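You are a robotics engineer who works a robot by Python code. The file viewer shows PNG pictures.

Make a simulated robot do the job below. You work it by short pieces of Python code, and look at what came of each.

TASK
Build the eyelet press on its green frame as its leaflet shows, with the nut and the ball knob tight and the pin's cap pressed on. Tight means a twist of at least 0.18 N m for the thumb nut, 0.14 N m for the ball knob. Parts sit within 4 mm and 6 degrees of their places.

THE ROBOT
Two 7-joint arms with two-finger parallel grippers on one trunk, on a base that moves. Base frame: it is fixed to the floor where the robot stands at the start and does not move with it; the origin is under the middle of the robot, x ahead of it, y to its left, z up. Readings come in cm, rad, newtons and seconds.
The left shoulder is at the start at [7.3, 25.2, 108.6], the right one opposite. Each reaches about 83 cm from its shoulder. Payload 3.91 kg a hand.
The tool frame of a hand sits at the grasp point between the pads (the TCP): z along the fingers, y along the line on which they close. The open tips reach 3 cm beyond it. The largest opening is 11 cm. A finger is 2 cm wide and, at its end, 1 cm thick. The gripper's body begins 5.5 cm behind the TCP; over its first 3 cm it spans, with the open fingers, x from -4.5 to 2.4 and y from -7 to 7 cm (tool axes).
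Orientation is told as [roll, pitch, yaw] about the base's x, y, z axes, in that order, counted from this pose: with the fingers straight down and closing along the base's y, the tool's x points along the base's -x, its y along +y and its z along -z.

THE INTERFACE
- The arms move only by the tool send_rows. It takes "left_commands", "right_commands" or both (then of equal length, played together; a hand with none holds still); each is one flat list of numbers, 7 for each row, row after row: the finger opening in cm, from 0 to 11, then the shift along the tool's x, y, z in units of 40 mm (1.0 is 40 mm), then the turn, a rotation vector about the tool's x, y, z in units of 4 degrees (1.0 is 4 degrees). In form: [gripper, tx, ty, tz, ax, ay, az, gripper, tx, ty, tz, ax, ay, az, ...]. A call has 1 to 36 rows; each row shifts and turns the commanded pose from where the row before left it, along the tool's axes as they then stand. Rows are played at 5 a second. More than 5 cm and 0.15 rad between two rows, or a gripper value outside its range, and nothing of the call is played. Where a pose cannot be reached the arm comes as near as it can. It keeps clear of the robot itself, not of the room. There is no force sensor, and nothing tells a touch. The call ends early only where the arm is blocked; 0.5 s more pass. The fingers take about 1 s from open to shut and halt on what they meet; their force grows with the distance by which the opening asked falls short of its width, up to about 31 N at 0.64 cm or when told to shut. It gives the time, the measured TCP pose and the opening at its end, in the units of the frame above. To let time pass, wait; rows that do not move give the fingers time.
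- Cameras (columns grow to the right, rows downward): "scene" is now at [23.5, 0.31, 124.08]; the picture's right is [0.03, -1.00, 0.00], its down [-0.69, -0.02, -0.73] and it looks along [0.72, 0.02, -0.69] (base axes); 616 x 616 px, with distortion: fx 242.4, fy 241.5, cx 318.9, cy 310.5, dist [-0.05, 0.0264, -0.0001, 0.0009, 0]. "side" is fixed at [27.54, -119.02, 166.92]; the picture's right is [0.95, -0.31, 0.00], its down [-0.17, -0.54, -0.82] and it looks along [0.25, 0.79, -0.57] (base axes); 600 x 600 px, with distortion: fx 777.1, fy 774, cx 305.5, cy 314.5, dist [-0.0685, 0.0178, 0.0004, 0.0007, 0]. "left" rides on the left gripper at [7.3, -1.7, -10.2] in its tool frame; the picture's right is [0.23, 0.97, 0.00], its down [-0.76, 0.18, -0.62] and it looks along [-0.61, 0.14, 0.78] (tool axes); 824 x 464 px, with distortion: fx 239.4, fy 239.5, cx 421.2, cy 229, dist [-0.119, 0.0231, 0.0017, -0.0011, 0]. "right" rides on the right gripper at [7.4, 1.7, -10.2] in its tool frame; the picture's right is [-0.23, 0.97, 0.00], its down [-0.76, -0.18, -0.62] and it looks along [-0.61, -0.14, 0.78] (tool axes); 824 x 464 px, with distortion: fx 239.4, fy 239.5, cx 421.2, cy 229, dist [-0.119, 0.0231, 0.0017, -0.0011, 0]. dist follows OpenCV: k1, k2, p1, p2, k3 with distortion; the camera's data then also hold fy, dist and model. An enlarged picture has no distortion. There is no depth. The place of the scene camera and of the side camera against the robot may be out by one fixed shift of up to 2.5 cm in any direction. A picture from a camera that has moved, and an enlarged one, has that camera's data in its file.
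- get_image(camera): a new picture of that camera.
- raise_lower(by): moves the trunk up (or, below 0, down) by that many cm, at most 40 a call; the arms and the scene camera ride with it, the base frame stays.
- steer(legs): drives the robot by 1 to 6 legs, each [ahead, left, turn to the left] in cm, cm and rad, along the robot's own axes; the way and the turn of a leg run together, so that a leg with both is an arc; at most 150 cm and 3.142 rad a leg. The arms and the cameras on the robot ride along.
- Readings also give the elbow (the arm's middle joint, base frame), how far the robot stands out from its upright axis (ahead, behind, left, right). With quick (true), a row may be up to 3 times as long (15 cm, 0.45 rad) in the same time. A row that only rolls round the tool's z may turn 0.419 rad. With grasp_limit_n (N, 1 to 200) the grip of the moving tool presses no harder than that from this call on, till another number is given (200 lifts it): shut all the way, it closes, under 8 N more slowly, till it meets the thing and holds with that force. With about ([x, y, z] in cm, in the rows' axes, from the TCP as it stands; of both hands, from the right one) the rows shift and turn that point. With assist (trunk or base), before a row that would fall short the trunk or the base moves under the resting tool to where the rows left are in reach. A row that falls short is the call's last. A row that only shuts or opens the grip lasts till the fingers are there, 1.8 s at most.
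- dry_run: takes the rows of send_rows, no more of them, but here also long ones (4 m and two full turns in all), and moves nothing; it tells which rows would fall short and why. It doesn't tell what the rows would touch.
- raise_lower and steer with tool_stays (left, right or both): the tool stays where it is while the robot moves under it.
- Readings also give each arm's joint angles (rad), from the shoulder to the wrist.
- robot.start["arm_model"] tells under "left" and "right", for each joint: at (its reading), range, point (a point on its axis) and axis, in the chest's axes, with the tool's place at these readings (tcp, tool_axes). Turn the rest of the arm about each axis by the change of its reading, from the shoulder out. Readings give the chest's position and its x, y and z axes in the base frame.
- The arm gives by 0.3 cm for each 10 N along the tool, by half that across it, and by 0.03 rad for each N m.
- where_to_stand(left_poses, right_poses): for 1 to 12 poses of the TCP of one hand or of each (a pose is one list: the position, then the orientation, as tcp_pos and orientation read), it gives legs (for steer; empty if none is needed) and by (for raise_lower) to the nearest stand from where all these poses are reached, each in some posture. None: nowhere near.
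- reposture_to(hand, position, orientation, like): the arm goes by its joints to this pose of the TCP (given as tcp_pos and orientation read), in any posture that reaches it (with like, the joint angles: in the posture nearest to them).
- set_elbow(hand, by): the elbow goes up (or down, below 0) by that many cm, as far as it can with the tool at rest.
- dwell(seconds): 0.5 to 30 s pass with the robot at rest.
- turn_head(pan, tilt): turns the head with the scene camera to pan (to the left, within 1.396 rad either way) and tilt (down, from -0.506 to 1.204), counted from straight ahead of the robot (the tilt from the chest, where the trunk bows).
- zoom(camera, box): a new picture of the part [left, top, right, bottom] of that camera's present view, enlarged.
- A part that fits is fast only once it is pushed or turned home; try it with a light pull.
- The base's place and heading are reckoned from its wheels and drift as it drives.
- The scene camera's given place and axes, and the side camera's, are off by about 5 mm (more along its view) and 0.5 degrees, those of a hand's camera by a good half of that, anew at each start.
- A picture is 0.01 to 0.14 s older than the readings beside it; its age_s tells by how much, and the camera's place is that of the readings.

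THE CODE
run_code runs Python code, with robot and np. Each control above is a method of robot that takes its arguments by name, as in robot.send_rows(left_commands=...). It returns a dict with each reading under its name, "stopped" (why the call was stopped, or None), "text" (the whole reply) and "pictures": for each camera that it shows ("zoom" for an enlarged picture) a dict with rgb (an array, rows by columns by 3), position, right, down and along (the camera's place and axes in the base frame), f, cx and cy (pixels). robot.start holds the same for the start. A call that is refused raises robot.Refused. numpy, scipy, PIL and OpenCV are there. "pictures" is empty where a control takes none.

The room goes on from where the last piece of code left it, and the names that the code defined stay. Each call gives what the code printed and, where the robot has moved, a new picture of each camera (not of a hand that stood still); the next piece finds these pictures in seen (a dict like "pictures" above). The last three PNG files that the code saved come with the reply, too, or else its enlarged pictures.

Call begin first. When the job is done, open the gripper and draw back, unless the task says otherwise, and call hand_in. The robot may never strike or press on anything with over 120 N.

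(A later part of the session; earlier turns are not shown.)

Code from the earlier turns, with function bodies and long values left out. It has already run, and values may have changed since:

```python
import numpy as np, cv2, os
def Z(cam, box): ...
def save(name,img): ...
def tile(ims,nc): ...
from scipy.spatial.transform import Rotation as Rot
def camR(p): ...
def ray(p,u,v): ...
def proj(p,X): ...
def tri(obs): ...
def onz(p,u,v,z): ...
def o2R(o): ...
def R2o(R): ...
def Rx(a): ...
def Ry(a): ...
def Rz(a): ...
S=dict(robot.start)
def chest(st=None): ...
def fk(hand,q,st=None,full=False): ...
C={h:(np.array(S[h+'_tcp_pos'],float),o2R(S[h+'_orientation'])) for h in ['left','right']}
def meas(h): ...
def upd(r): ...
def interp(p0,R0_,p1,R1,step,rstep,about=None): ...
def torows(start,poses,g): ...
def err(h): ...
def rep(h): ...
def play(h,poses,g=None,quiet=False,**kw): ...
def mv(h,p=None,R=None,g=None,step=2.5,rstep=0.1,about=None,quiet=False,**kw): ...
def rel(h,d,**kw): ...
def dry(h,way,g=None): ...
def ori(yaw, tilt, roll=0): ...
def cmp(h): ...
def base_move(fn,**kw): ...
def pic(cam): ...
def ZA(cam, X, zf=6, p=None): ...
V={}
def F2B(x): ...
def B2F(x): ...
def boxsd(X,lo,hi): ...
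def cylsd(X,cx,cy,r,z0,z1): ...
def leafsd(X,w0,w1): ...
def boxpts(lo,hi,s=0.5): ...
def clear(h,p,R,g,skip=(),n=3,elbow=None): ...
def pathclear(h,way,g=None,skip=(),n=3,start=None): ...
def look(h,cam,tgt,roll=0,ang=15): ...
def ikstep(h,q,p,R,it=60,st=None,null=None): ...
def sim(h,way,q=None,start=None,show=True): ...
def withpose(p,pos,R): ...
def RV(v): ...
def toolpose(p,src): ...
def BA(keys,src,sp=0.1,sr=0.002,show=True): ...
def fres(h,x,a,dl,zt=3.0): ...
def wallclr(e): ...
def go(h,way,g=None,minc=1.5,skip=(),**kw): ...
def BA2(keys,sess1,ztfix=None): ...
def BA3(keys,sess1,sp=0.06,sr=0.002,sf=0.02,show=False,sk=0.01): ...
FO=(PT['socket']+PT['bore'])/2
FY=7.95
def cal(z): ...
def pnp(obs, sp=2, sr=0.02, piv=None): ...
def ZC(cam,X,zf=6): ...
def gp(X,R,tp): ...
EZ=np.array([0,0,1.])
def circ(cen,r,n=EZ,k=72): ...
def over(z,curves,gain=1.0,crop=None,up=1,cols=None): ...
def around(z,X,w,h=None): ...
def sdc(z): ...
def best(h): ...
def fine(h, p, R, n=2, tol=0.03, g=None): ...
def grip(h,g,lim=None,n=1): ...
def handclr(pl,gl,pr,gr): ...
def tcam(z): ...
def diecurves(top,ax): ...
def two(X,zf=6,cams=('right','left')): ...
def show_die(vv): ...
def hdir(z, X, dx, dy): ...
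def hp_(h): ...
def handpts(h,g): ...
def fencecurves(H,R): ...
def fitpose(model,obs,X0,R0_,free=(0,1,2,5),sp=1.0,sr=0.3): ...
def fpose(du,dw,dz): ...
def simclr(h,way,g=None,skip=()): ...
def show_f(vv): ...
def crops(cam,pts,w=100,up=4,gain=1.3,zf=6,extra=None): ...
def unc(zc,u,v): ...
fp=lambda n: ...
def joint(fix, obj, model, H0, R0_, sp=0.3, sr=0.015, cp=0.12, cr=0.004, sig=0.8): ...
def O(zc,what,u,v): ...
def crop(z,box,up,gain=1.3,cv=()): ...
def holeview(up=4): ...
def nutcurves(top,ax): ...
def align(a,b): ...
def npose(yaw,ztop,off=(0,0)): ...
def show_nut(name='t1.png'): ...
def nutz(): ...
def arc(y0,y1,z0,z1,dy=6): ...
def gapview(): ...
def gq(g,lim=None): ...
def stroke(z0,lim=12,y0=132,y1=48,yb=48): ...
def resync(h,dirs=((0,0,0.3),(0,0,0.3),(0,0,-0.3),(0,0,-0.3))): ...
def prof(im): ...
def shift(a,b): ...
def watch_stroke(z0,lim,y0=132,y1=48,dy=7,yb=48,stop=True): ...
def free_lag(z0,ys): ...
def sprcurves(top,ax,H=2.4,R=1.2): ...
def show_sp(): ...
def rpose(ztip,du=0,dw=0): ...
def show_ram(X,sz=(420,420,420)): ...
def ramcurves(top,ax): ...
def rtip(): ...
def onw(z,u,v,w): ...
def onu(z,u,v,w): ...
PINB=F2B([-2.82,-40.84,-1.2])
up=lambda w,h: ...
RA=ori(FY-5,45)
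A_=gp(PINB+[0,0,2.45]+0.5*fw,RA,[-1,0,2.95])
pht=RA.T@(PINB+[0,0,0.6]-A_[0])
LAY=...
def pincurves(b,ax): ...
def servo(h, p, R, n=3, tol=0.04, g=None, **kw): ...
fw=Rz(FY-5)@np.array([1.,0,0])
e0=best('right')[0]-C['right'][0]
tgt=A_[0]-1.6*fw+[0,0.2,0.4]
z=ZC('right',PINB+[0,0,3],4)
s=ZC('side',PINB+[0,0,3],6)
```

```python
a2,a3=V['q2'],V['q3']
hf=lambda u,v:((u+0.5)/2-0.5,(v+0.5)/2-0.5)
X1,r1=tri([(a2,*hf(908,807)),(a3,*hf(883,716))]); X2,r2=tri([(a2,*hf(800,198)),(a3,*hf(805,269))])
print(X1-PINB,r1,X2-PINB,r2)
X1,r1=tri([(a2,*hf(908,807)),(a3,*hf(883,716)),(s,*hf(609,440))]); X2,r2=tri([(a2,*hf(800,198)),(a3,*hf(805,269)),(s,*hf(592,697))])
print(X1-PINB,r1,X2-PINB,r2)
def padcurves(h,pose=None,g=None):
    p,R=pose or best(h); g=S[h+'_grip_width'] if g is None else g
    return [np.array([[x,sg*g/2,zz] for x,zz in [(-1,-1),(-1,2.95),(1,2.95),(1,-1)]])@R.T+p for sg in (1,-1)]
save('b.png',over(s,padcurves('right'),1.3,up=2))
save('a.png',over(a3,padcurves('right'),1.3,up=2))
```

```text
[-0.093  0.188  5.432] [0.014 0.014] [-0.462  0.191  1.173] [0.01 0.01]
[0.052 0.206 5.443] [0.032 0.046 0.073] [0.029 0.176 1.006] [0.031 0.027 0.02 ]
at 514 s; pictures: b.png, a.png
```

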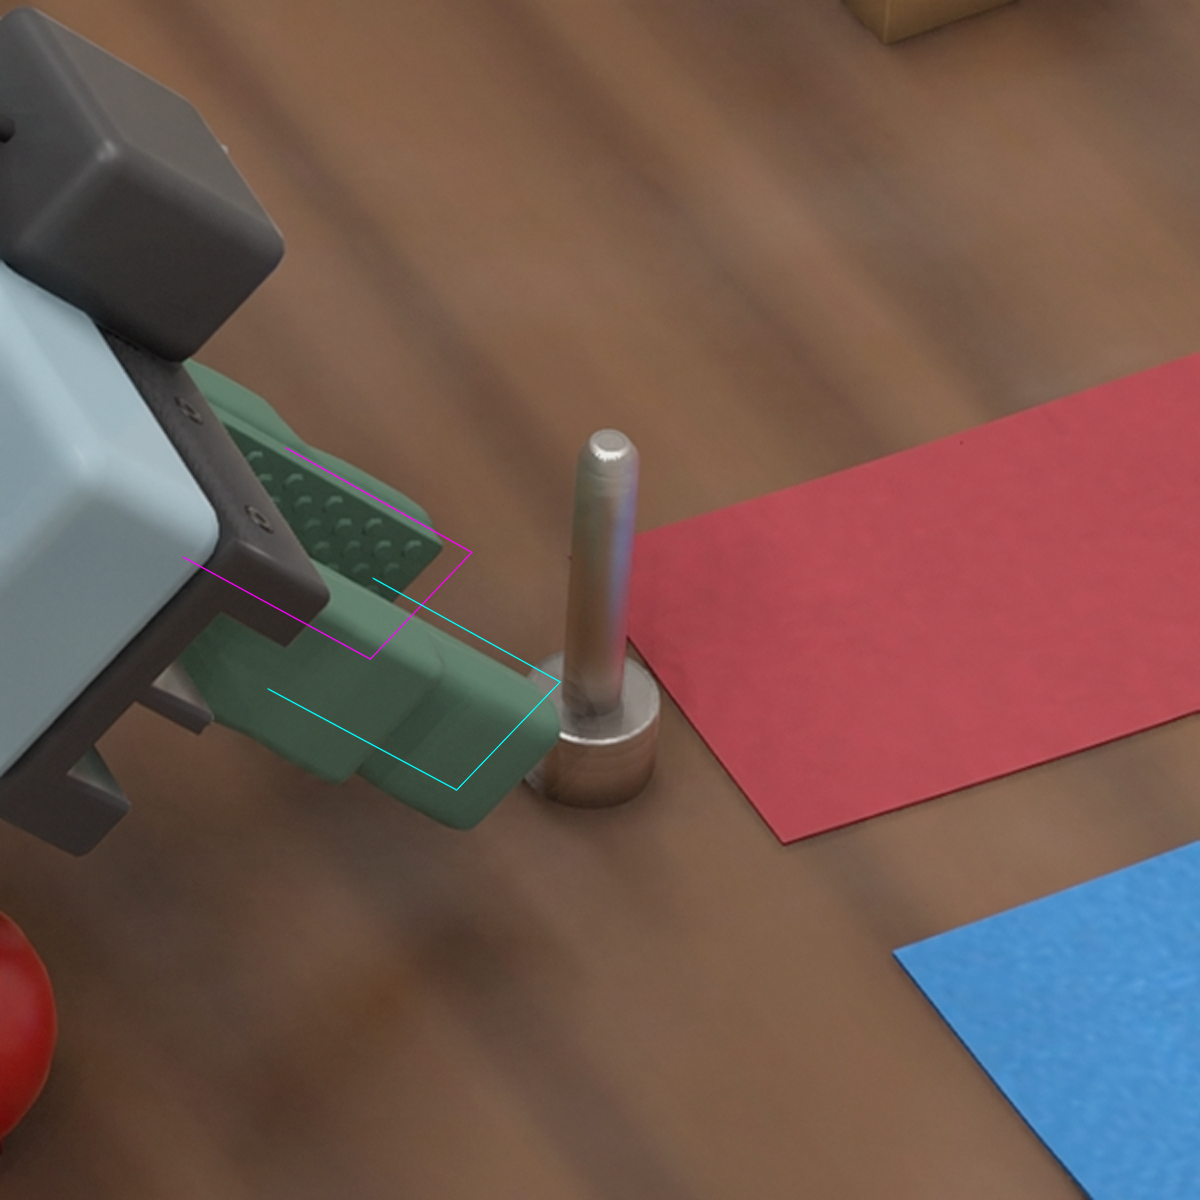

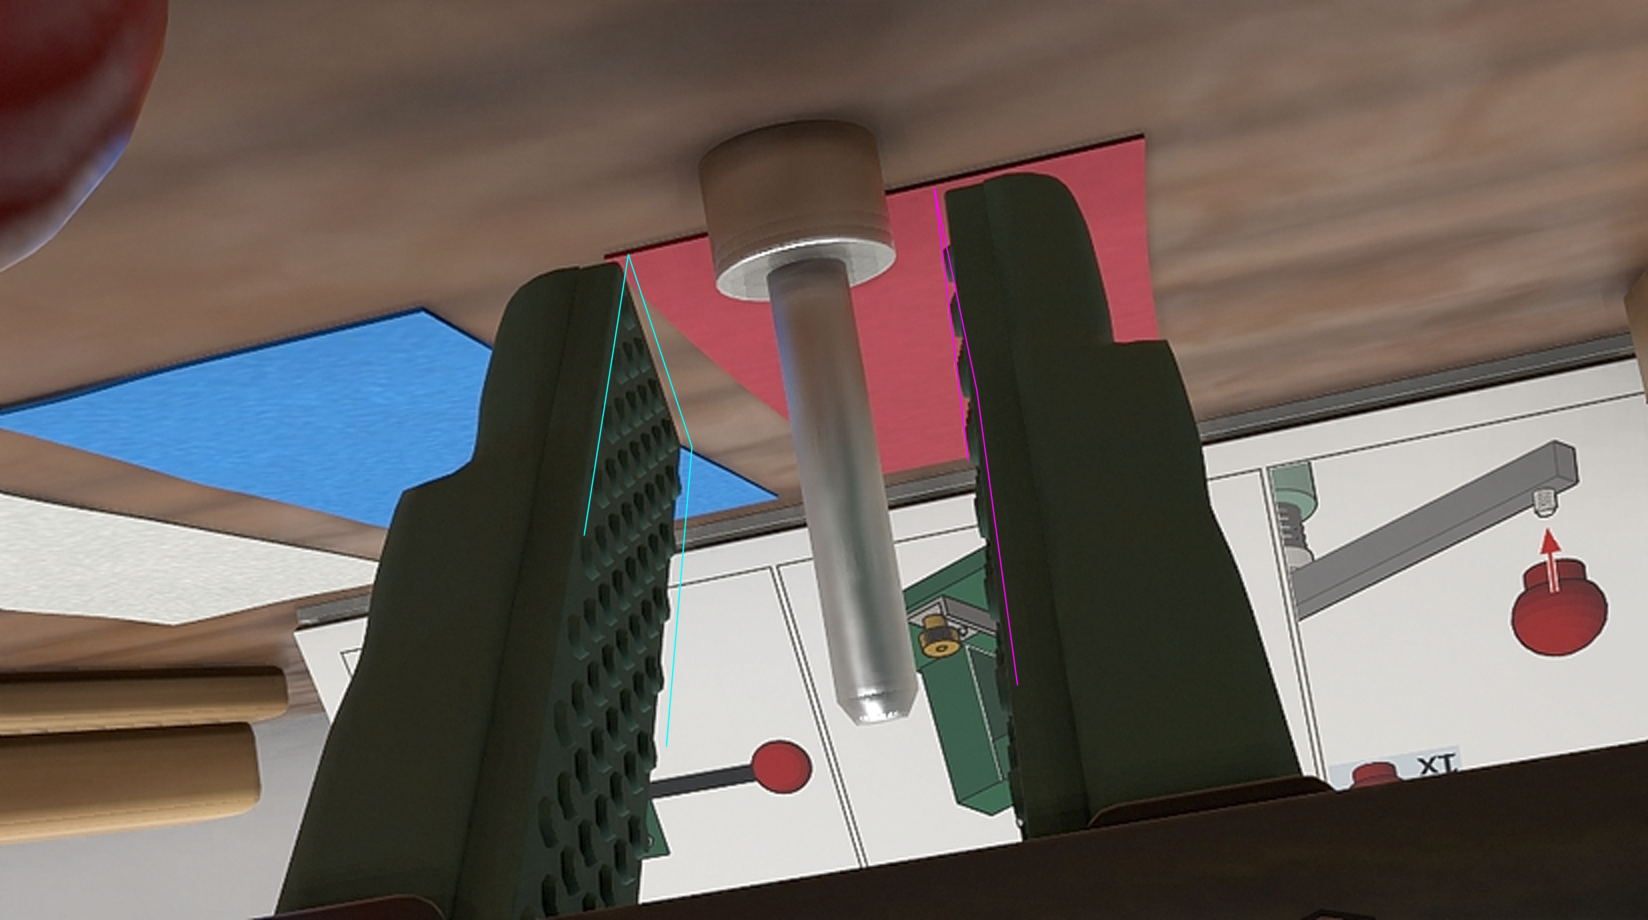

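```python
PIN2=PINB+[0.22,0.19,-0.2]
A2=gp(PIN2+[0,0,2.7]+0.55*fw,RA,[-1,0,2.95])
e0=best('right')[0]-C['right'][0]
mv('right',A2[0]-e0,step=0.6)
servo('right',*A2,tol=0.06)
z=ZC('right',PINB+[0,0,3],4); V['q4']=z
save('a.png',over(z,pincurves(PIN2,EZ),1.3,up=2))
s=ZC('side',PINB+[0,0,3],6); save('b.png',over(s,[],1.3,up=2))
p,R=best('right'); print('pin in tool',R.T@(PIN2+[0,0,2.7]-p))
```

```text
right tcp [ 62.77 -37.67  83.96] err [-0.012 -0.022 -0.302] rot [0.078 0.251 0.09 ] grip 2.62 q [1.77, 0.876, -1.927, 2.058, -2.84, 1.063, -1.515] elb [38.64, -64.63, 109.93]
servo right left over [-0.059 -0.105 -0.052] [ 0.055 -0.214  0.162]
pin in tool [-0.538 -0.094  2.55 ]
at 517 s; pictures: scene, right, side, a.png, b.png
```

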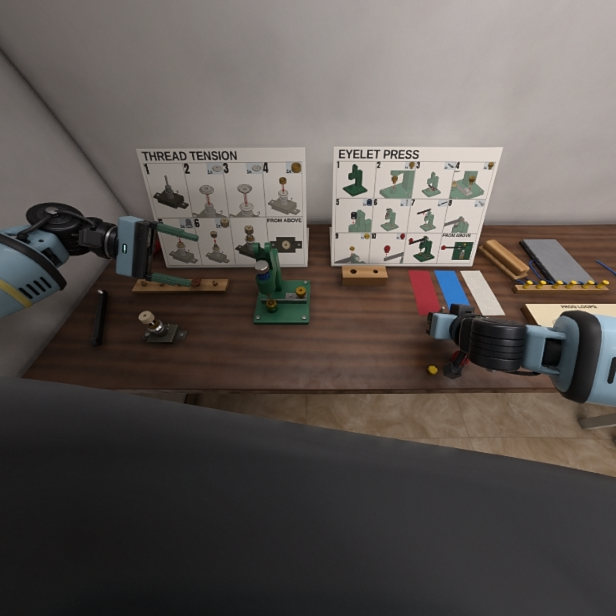

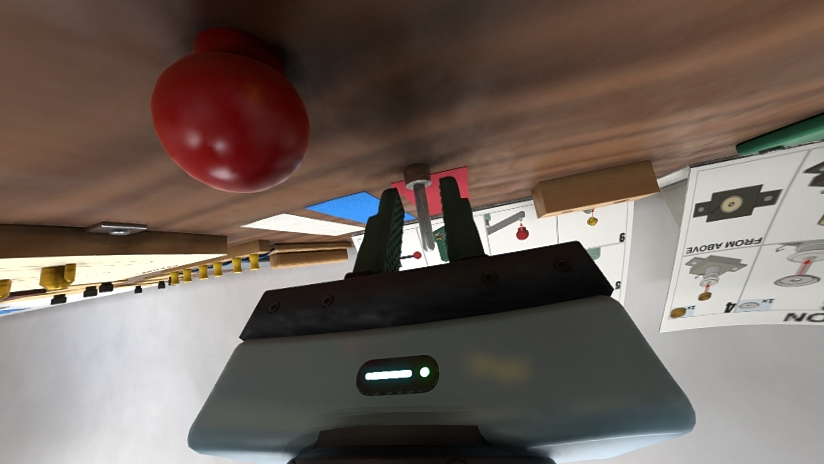

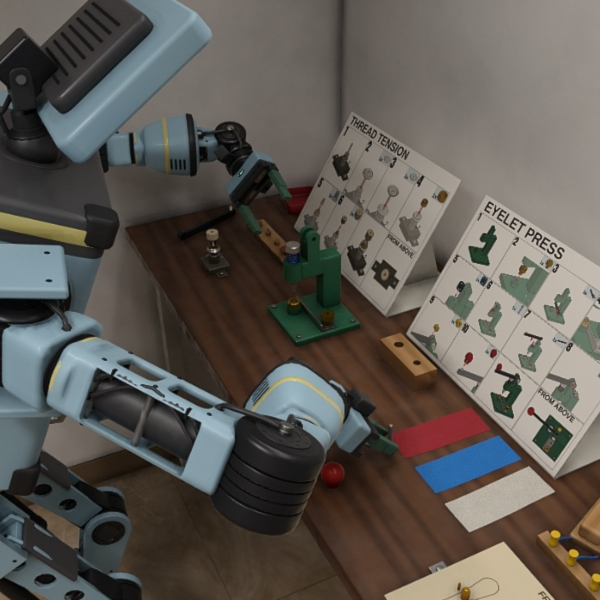

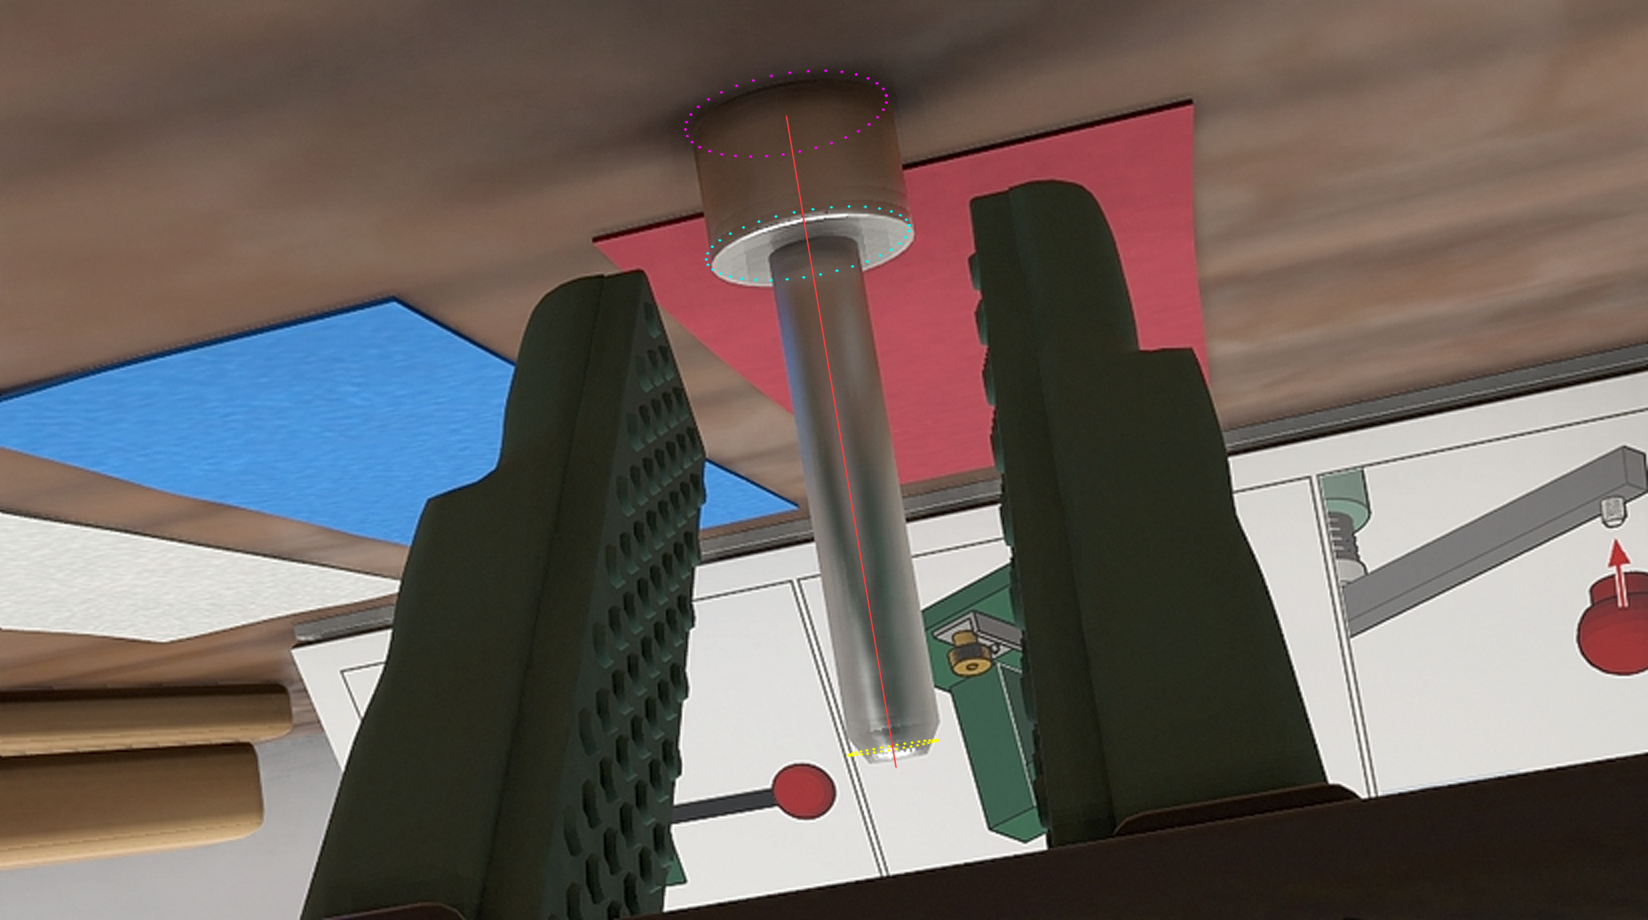

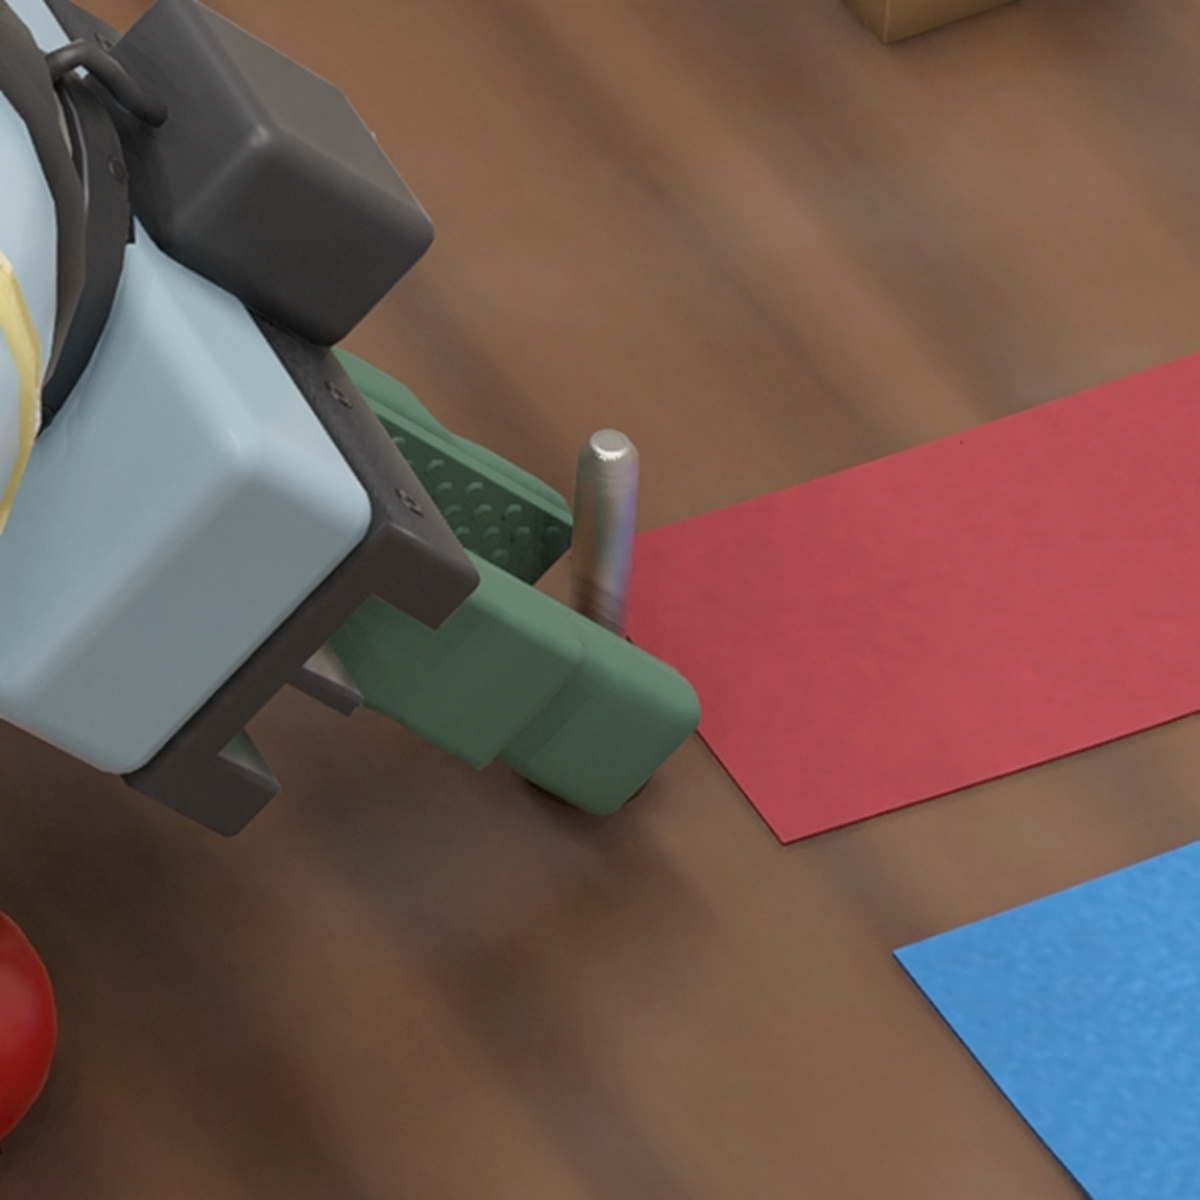

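```python
grip('right',1.4,7); grip('right',0,7,n=2); grip('right',0,25,n=2)
p,R=best('right'); PB_t=R.T@(PIN2-p); PB_t[1]=0; PA_t=R.T@EZ; print(PB_t,PA_t)
rel('right',[0,0,3],step=0.8)
def inhand(h,X,zf=4):
    p,R=best(h); z=ZC(h,p+R@np.array(X,float),zf); return tcam(z)
z=inhand('right',PB_t+3*PA_t); V['q5']=z
save('a.png',over(z,pincurves(PB_t,PA_t),1.3,up=2))
s=ZC('side',PINB+[0,0,5],6); save('b.png',over(s,[],1.3,up=2))
```

```text
grip right 1.44 err [ 0.038 -0.06  -0.206] [ 0.128 -0.024  0.115]
grip right 0.65 err [ 0.058 -0.06  -0.196] [ 0.128 -0.024  0.115]
grip right 0.64 err [ 0.058 -0.06  -0.196] [ 0.128 -0.024  0.115]
[1.473 0.    4.481] [-0.71  -0.    -0.705]
right tcp [ 62.48 -37.52  87.18] err [-0.292 -0.01  -0.166] rot [0.082 0.088 0.074] grip 0.62 q [1.829, 0.899, -1.899, 2.119, -2.759, 1.107, -1.559] elb [38.25, -64.86, 111.66]
at 521 s; pictures: scene, right, side, a.png, b.png
```

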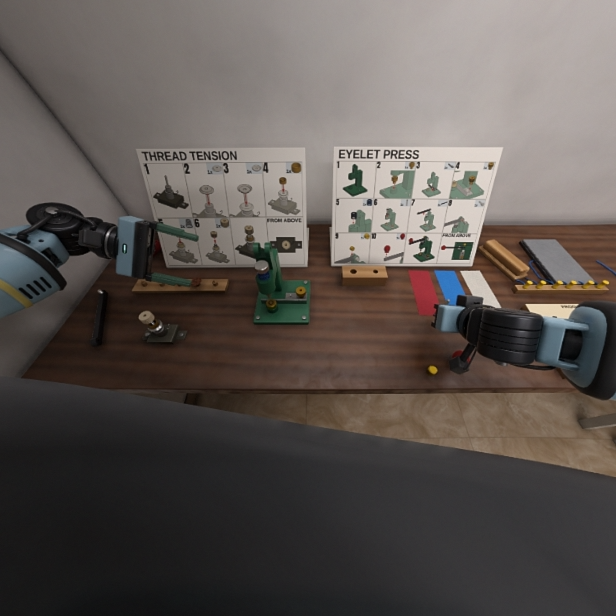

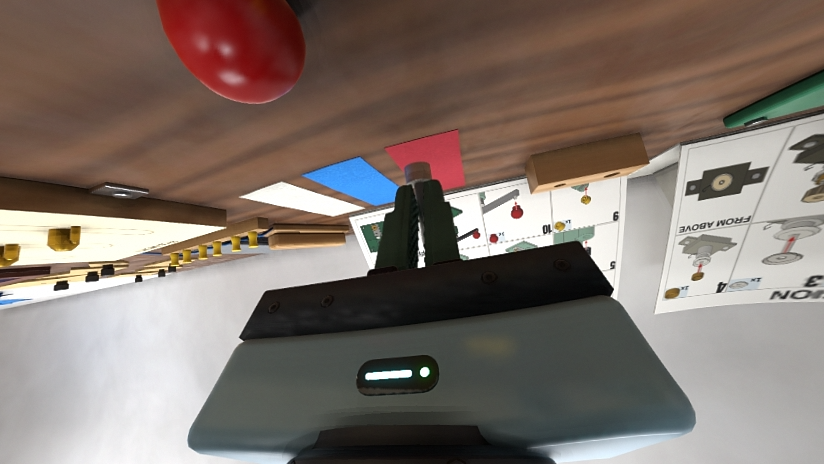

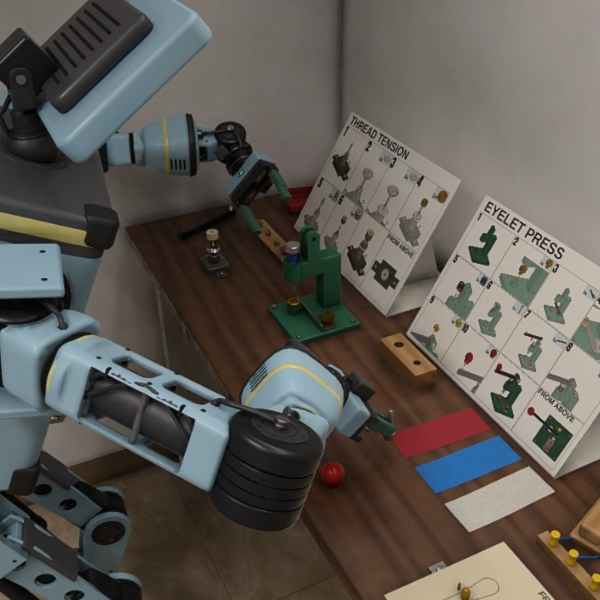

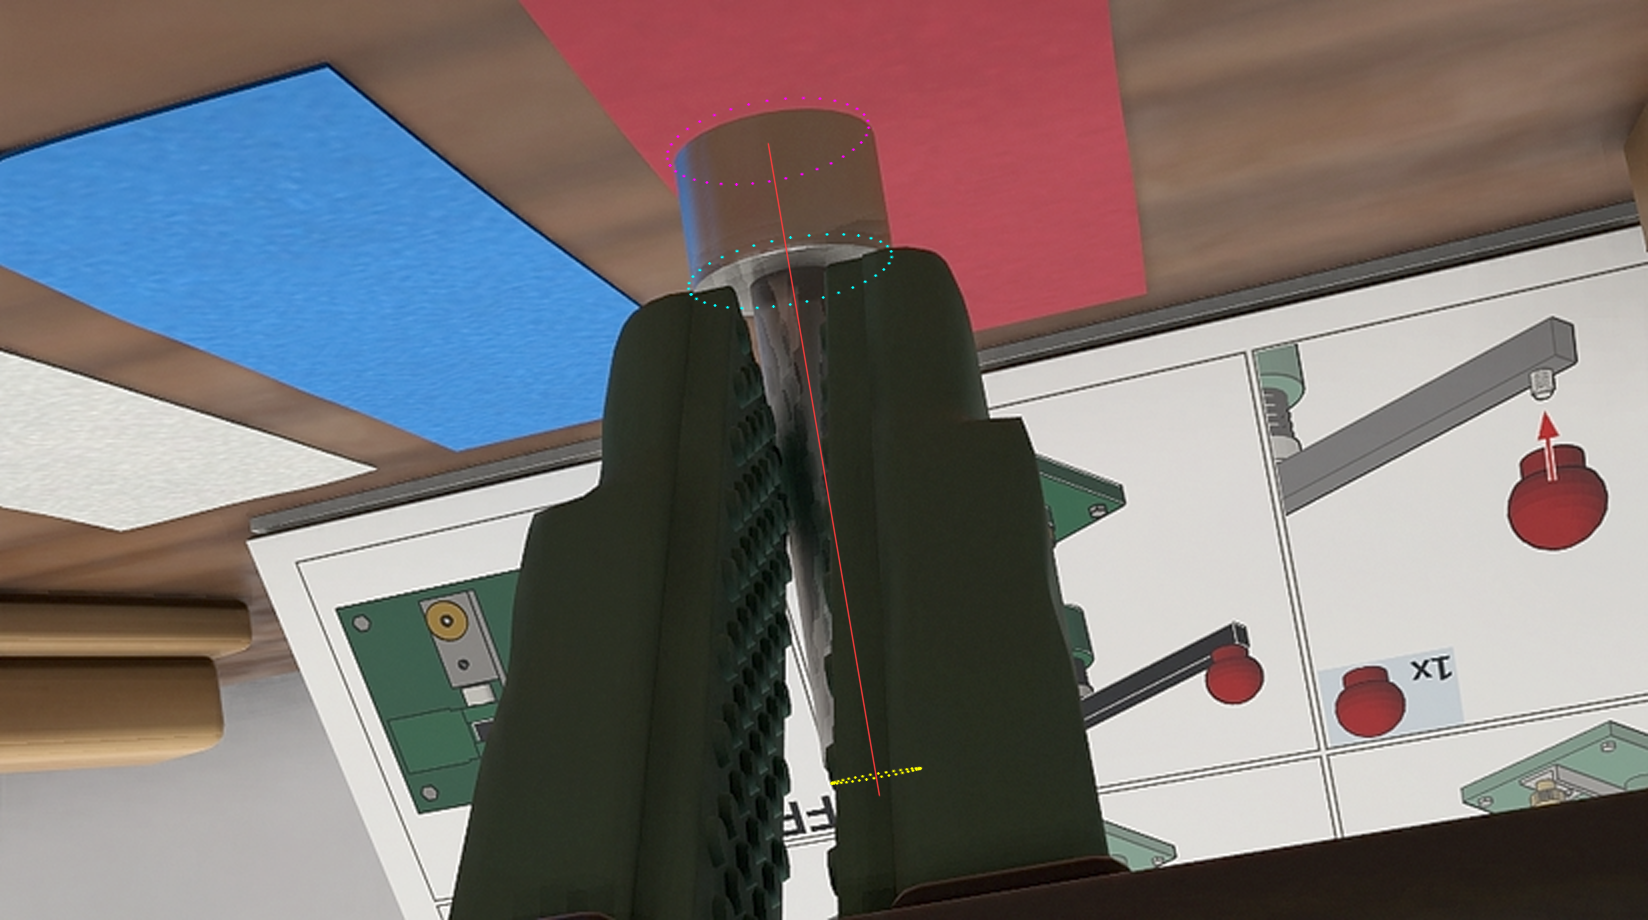

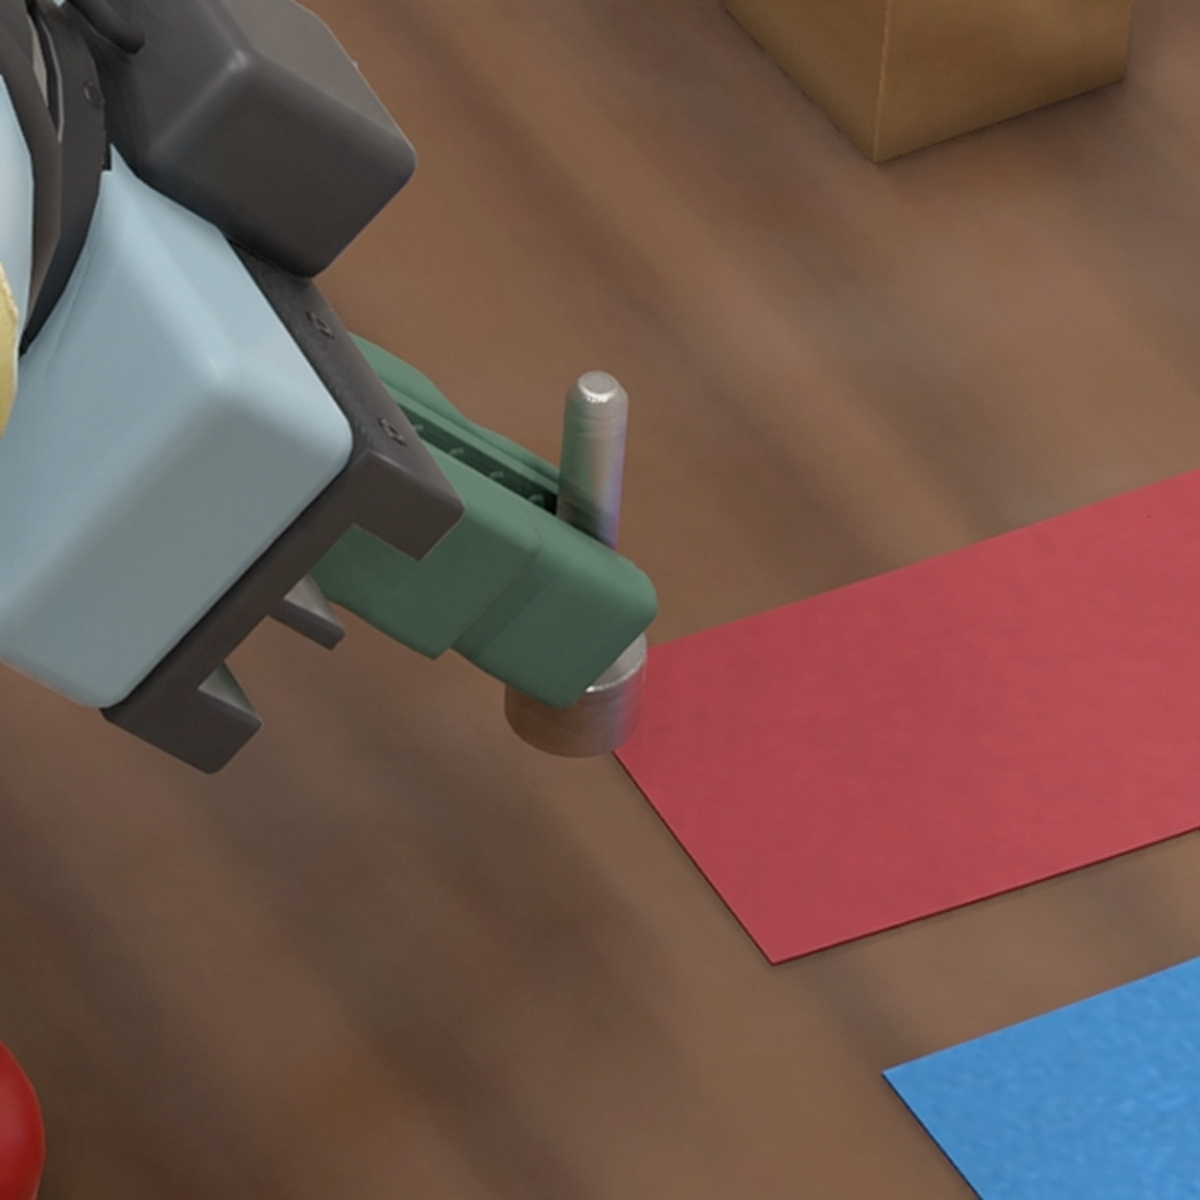

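```python
PB_t=PB_t+0.08*PA_t
print(pht, B2F(LAY))
RB=ori(FY-65,-51.0)
ax=RB@PA_t; print('axis',ax, np.degrees(np.arcsin(ax[2])))
# rim point of the head on the table
TZ=FO[2]-1.2-0.1
hc=PB_t+1.2*PA_t
B2=gp(np.r_[LAY[:2],TZ+0.9],RB,hc)
print('pad corner above table',(B2[0]+RB@np.array([-1,0,2.95]))[2]-TZ,'tip',(B2[0]+RB@(PB_t+5.55*PA_t))[2]-TZ)
way=[(C['right'][0]+[0,2,5],C['right'][1]),(F2B([-8,-28,10]),ori(FY-40,0)),up(B2,2.5)]
print(simclr('right',way+[B2])); sim('right',way+[B2]); dry('right',way+[B2]);
```

```text
[ 0.662 -0.     3.905] [ -8.   -26.    -0.25]
axis [ 0.54  -0.834 -0.108] -6.210048418249334
pad corner above table 0.08030838890901748 tip 0.42944437787704715
([(-0.05, 'finger', 'table'), (3.21, 'back', 'table'), (4.21, 'body', 'table'), (5.9, 'body', 'ball')], 0.0, array([ 1.49,  0.55, -1.37,  1.24, -1.05,  1.36, -1.66]))
 q [ 1.93  0.87 -1.85  2.17 -2.62  1.2  -1.59] elb [ 40. -64. 114.] worst 0.0
 q [ 1.89  0.51 -1.62  1.79 -1.68  1.5  -1.3 ] elb [ 46. -54. 113.] worst 0.0001
 q [ 1.52  0.57 -1.37  1.3  -1.03  1.37 -1.61] elb [ 43. -56. 103.] worst 0.0001
 q [ 1.49  0.55 -1.38  1.24 -1.04  1.35 -1.66] elb [ 42. -56. 102.] worst 0.0
every row is in reach
at 521 s; pictures: scene, side
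```

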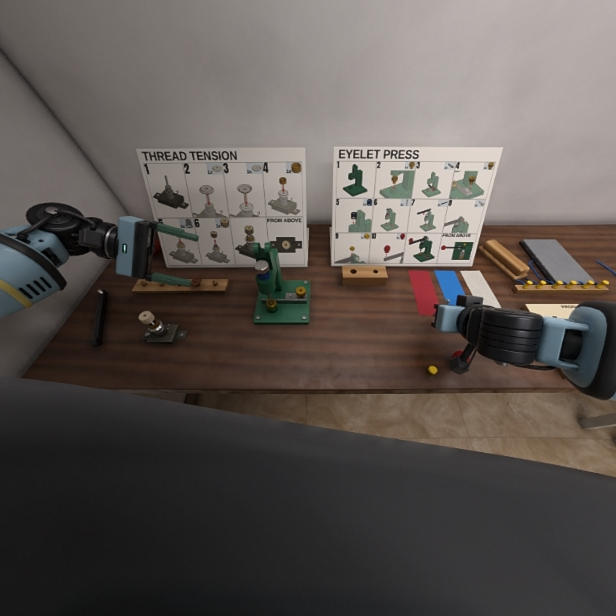

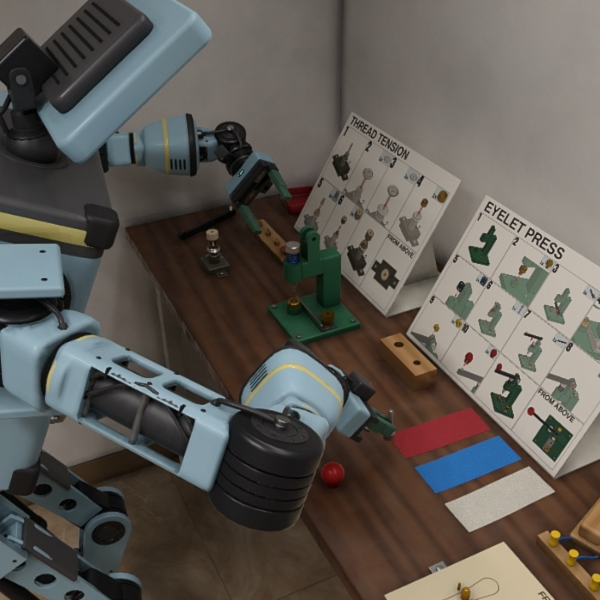

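```python
go('right',way,minc=1.5,step=2.0,rstep=0.08)
p,R=best('right'); X=p+R@(PB_t+2.5*PA_t)
z=inhand('right',PB_t+3*PA_t); V['q6']=z
save('a.png',over(z,pincurves(PB_t,PA_t),1.3,up=2))
s=ZC('side',X,6); sc=ZC('scene',X,6); cv=pincurves(p+R@PB_t,R@PA_t); save('b.png',tile([over(s,cv,1.3),over(sc,cv,1.3)],2))
```

```text
clear [(2.45, 'finger', 'table'), (5.71, 'back', 'table'), (6.2, 'cam', 'ball')]
right tcp [ 58.99 -26.61  85.24] err [-0.216 -0.202 -0.054] rot [-0.006 -0.004  0.041] grip 0.62 q [1.508, 0.574, -1.358, 1.304, -1.038, 1.367, -1.614] elb [42.29, -56.33, 102.98]
at 527 s; pictures: scene, right, side, a.png, b.png
```

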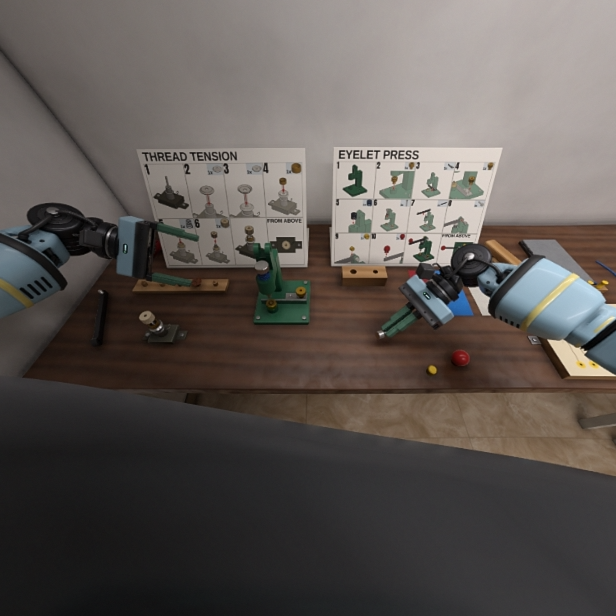

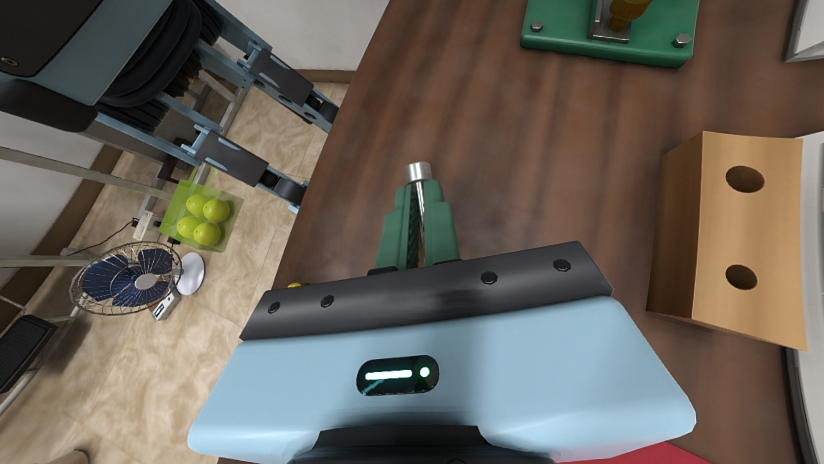

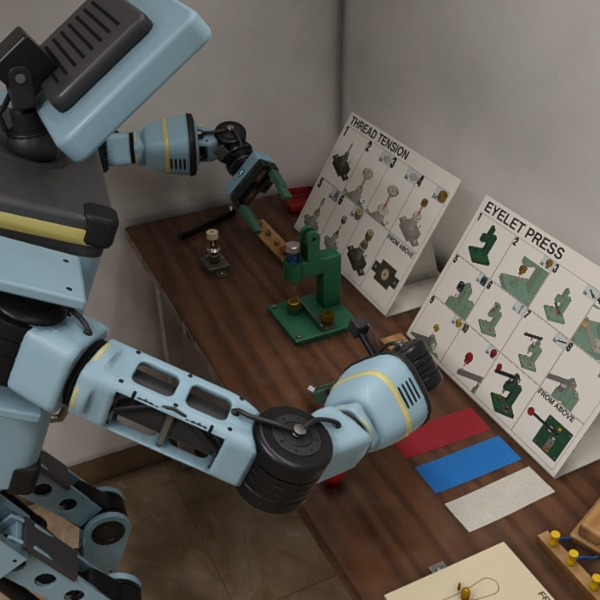

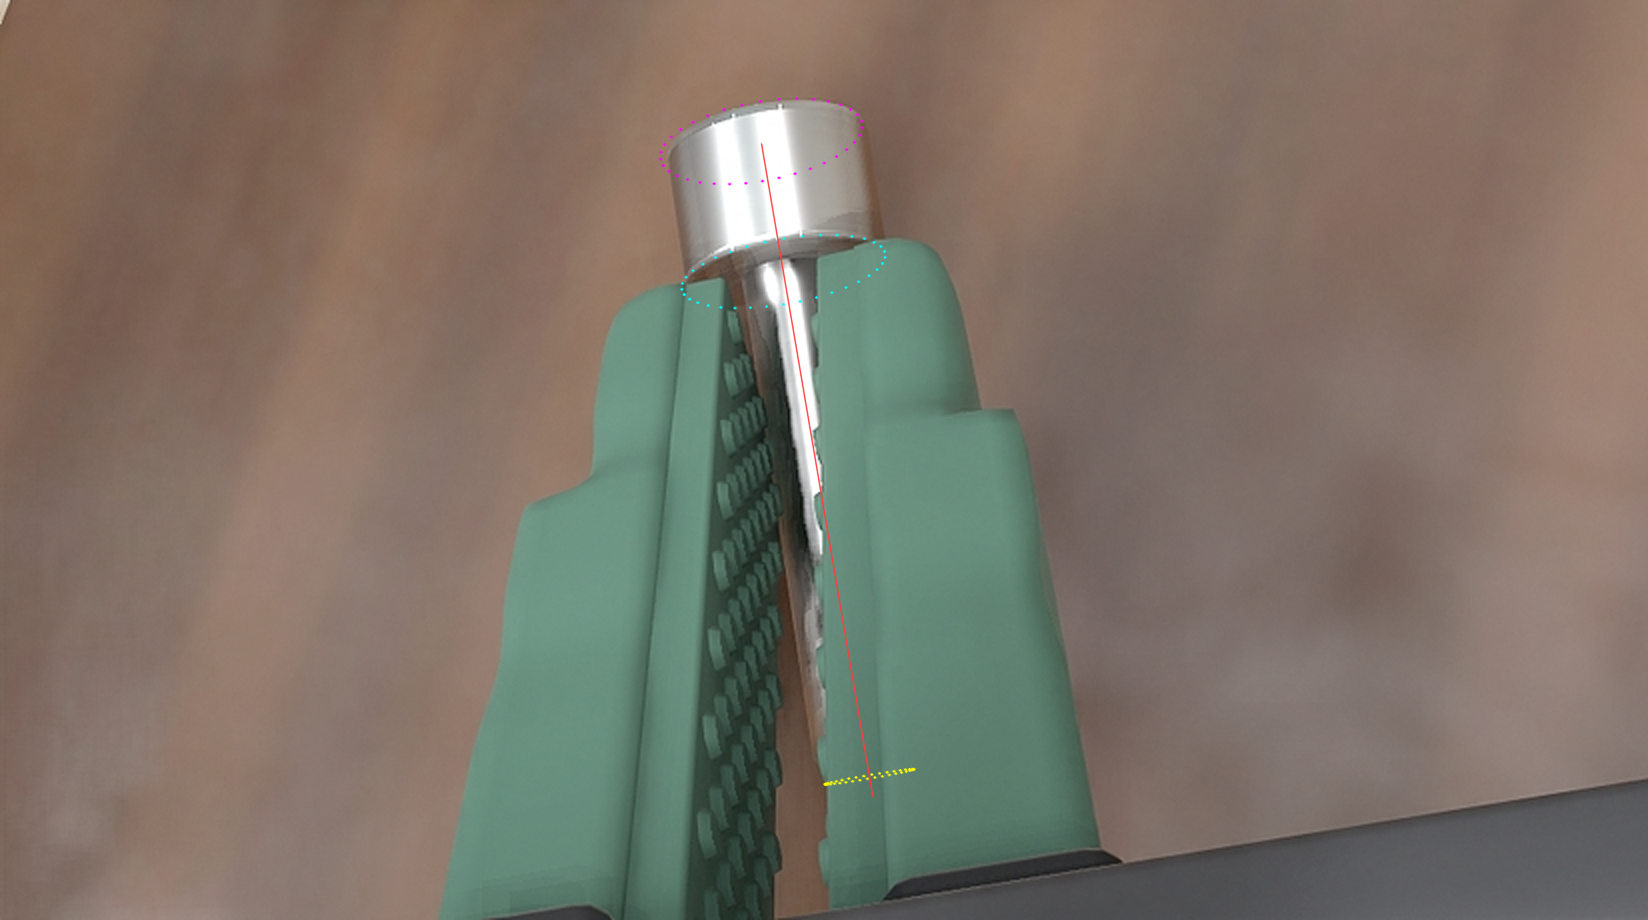

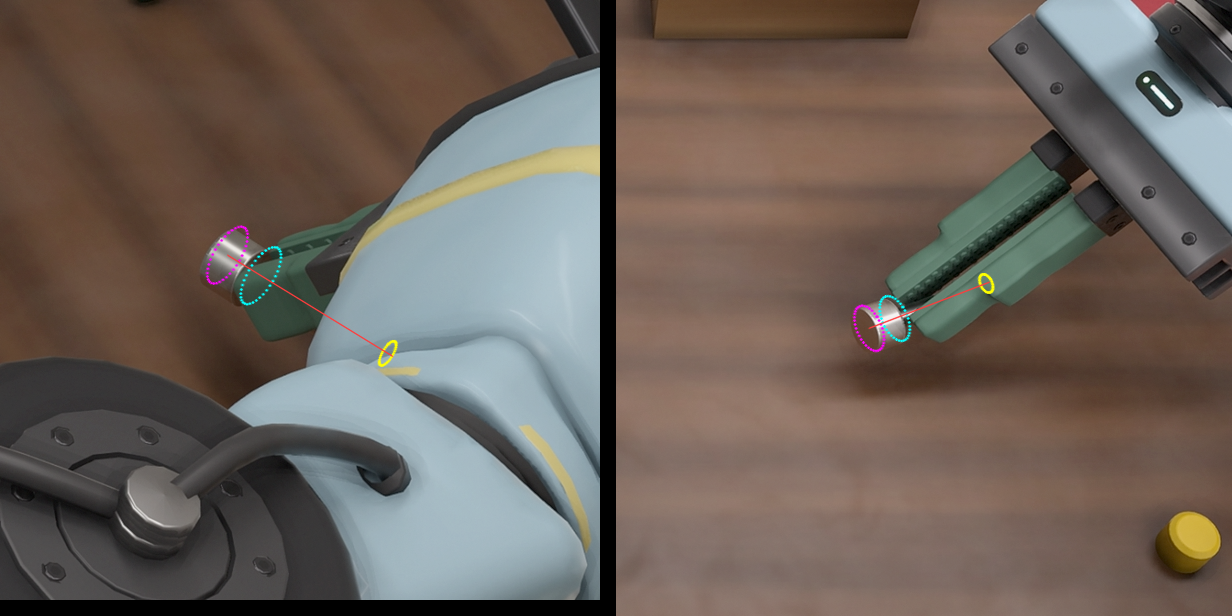

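```python
def touch(h,d,n,thr=0.09,verbose=True):
    d=np.array(d,float); u_=d/np.linalg.norm(d)
    p0=best(h)[0]; c0=C[h][0].copy(); out=[]
    for i in range(n):
        rel(h,d,quiet=True); p,R=best(h)
        lag=(C[h][0]-c0)@u_-(p-p0)@u_; out.append(lag)
        if verbose: print(i,np.round(p,2),'lag',round(lag,3),'rot',np.round(np.degrees(Rot.from_matrix(R@C[h][1].T).as_rotvec()),2),'g',S[h+'_grip_width'])
        if lag>thr: return True
    return False
p,R=best('right'); rel('right',[0,0,B2[0][2]+0.7-p[2]],step=0.6)
print(B2[0])
touch('right',[0,0,-0.15],7,thr=0.16)
z=inhand('right',PB_t+3*PA_t); V['q7']=z
save('a.png',over(z,pincurves(PB_t,PA_t),1.3,up=1))
p,R=best('right'); X=p+R@(PB_t+2.5*PA_t)
s=ZC('side',X,6); sc=ZC('scene',X,6); save('b.png',tile([over(s,[],1.3),over(sc,[],1.3)],2))
```

```text
right tcp [ 59.08 -26.48  83.37] err [-0.126 -0.072 -0.145] rot [-0.073 -0.005  0.028] grip 0.62 q [1.482, 0.557, -1.363, 1.262, -1.051, 1.36, -1.651] elb [42.25, -55.64, 102.19]
[ 59.206 -26.408  82.794]
0 [ 59.   -26.52  83.21] lag 0.009 rot [-0.09 -0.03 -0.  ] g 0.62
1 [ 59.   -26.49  83.07] lag 0.017 rot [-0.03 -0.04 -0.04] g 0.62
2 [ 58.95 -26.5   82.94] lag 0.036 rot [-0.06 -0.04  0.02] g 0.62
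3 [ 58.95 -26.49  82.84] lag 0.09 rot [-0.02  0.02 -0.03] g 0.62
4 [ 59.02 -26.53  82.8 ] lag 0.195 rot [0.11 0.04 0.07] g 0.62
at 530 s; pictures: scene, right, side, a.png, b.png
```

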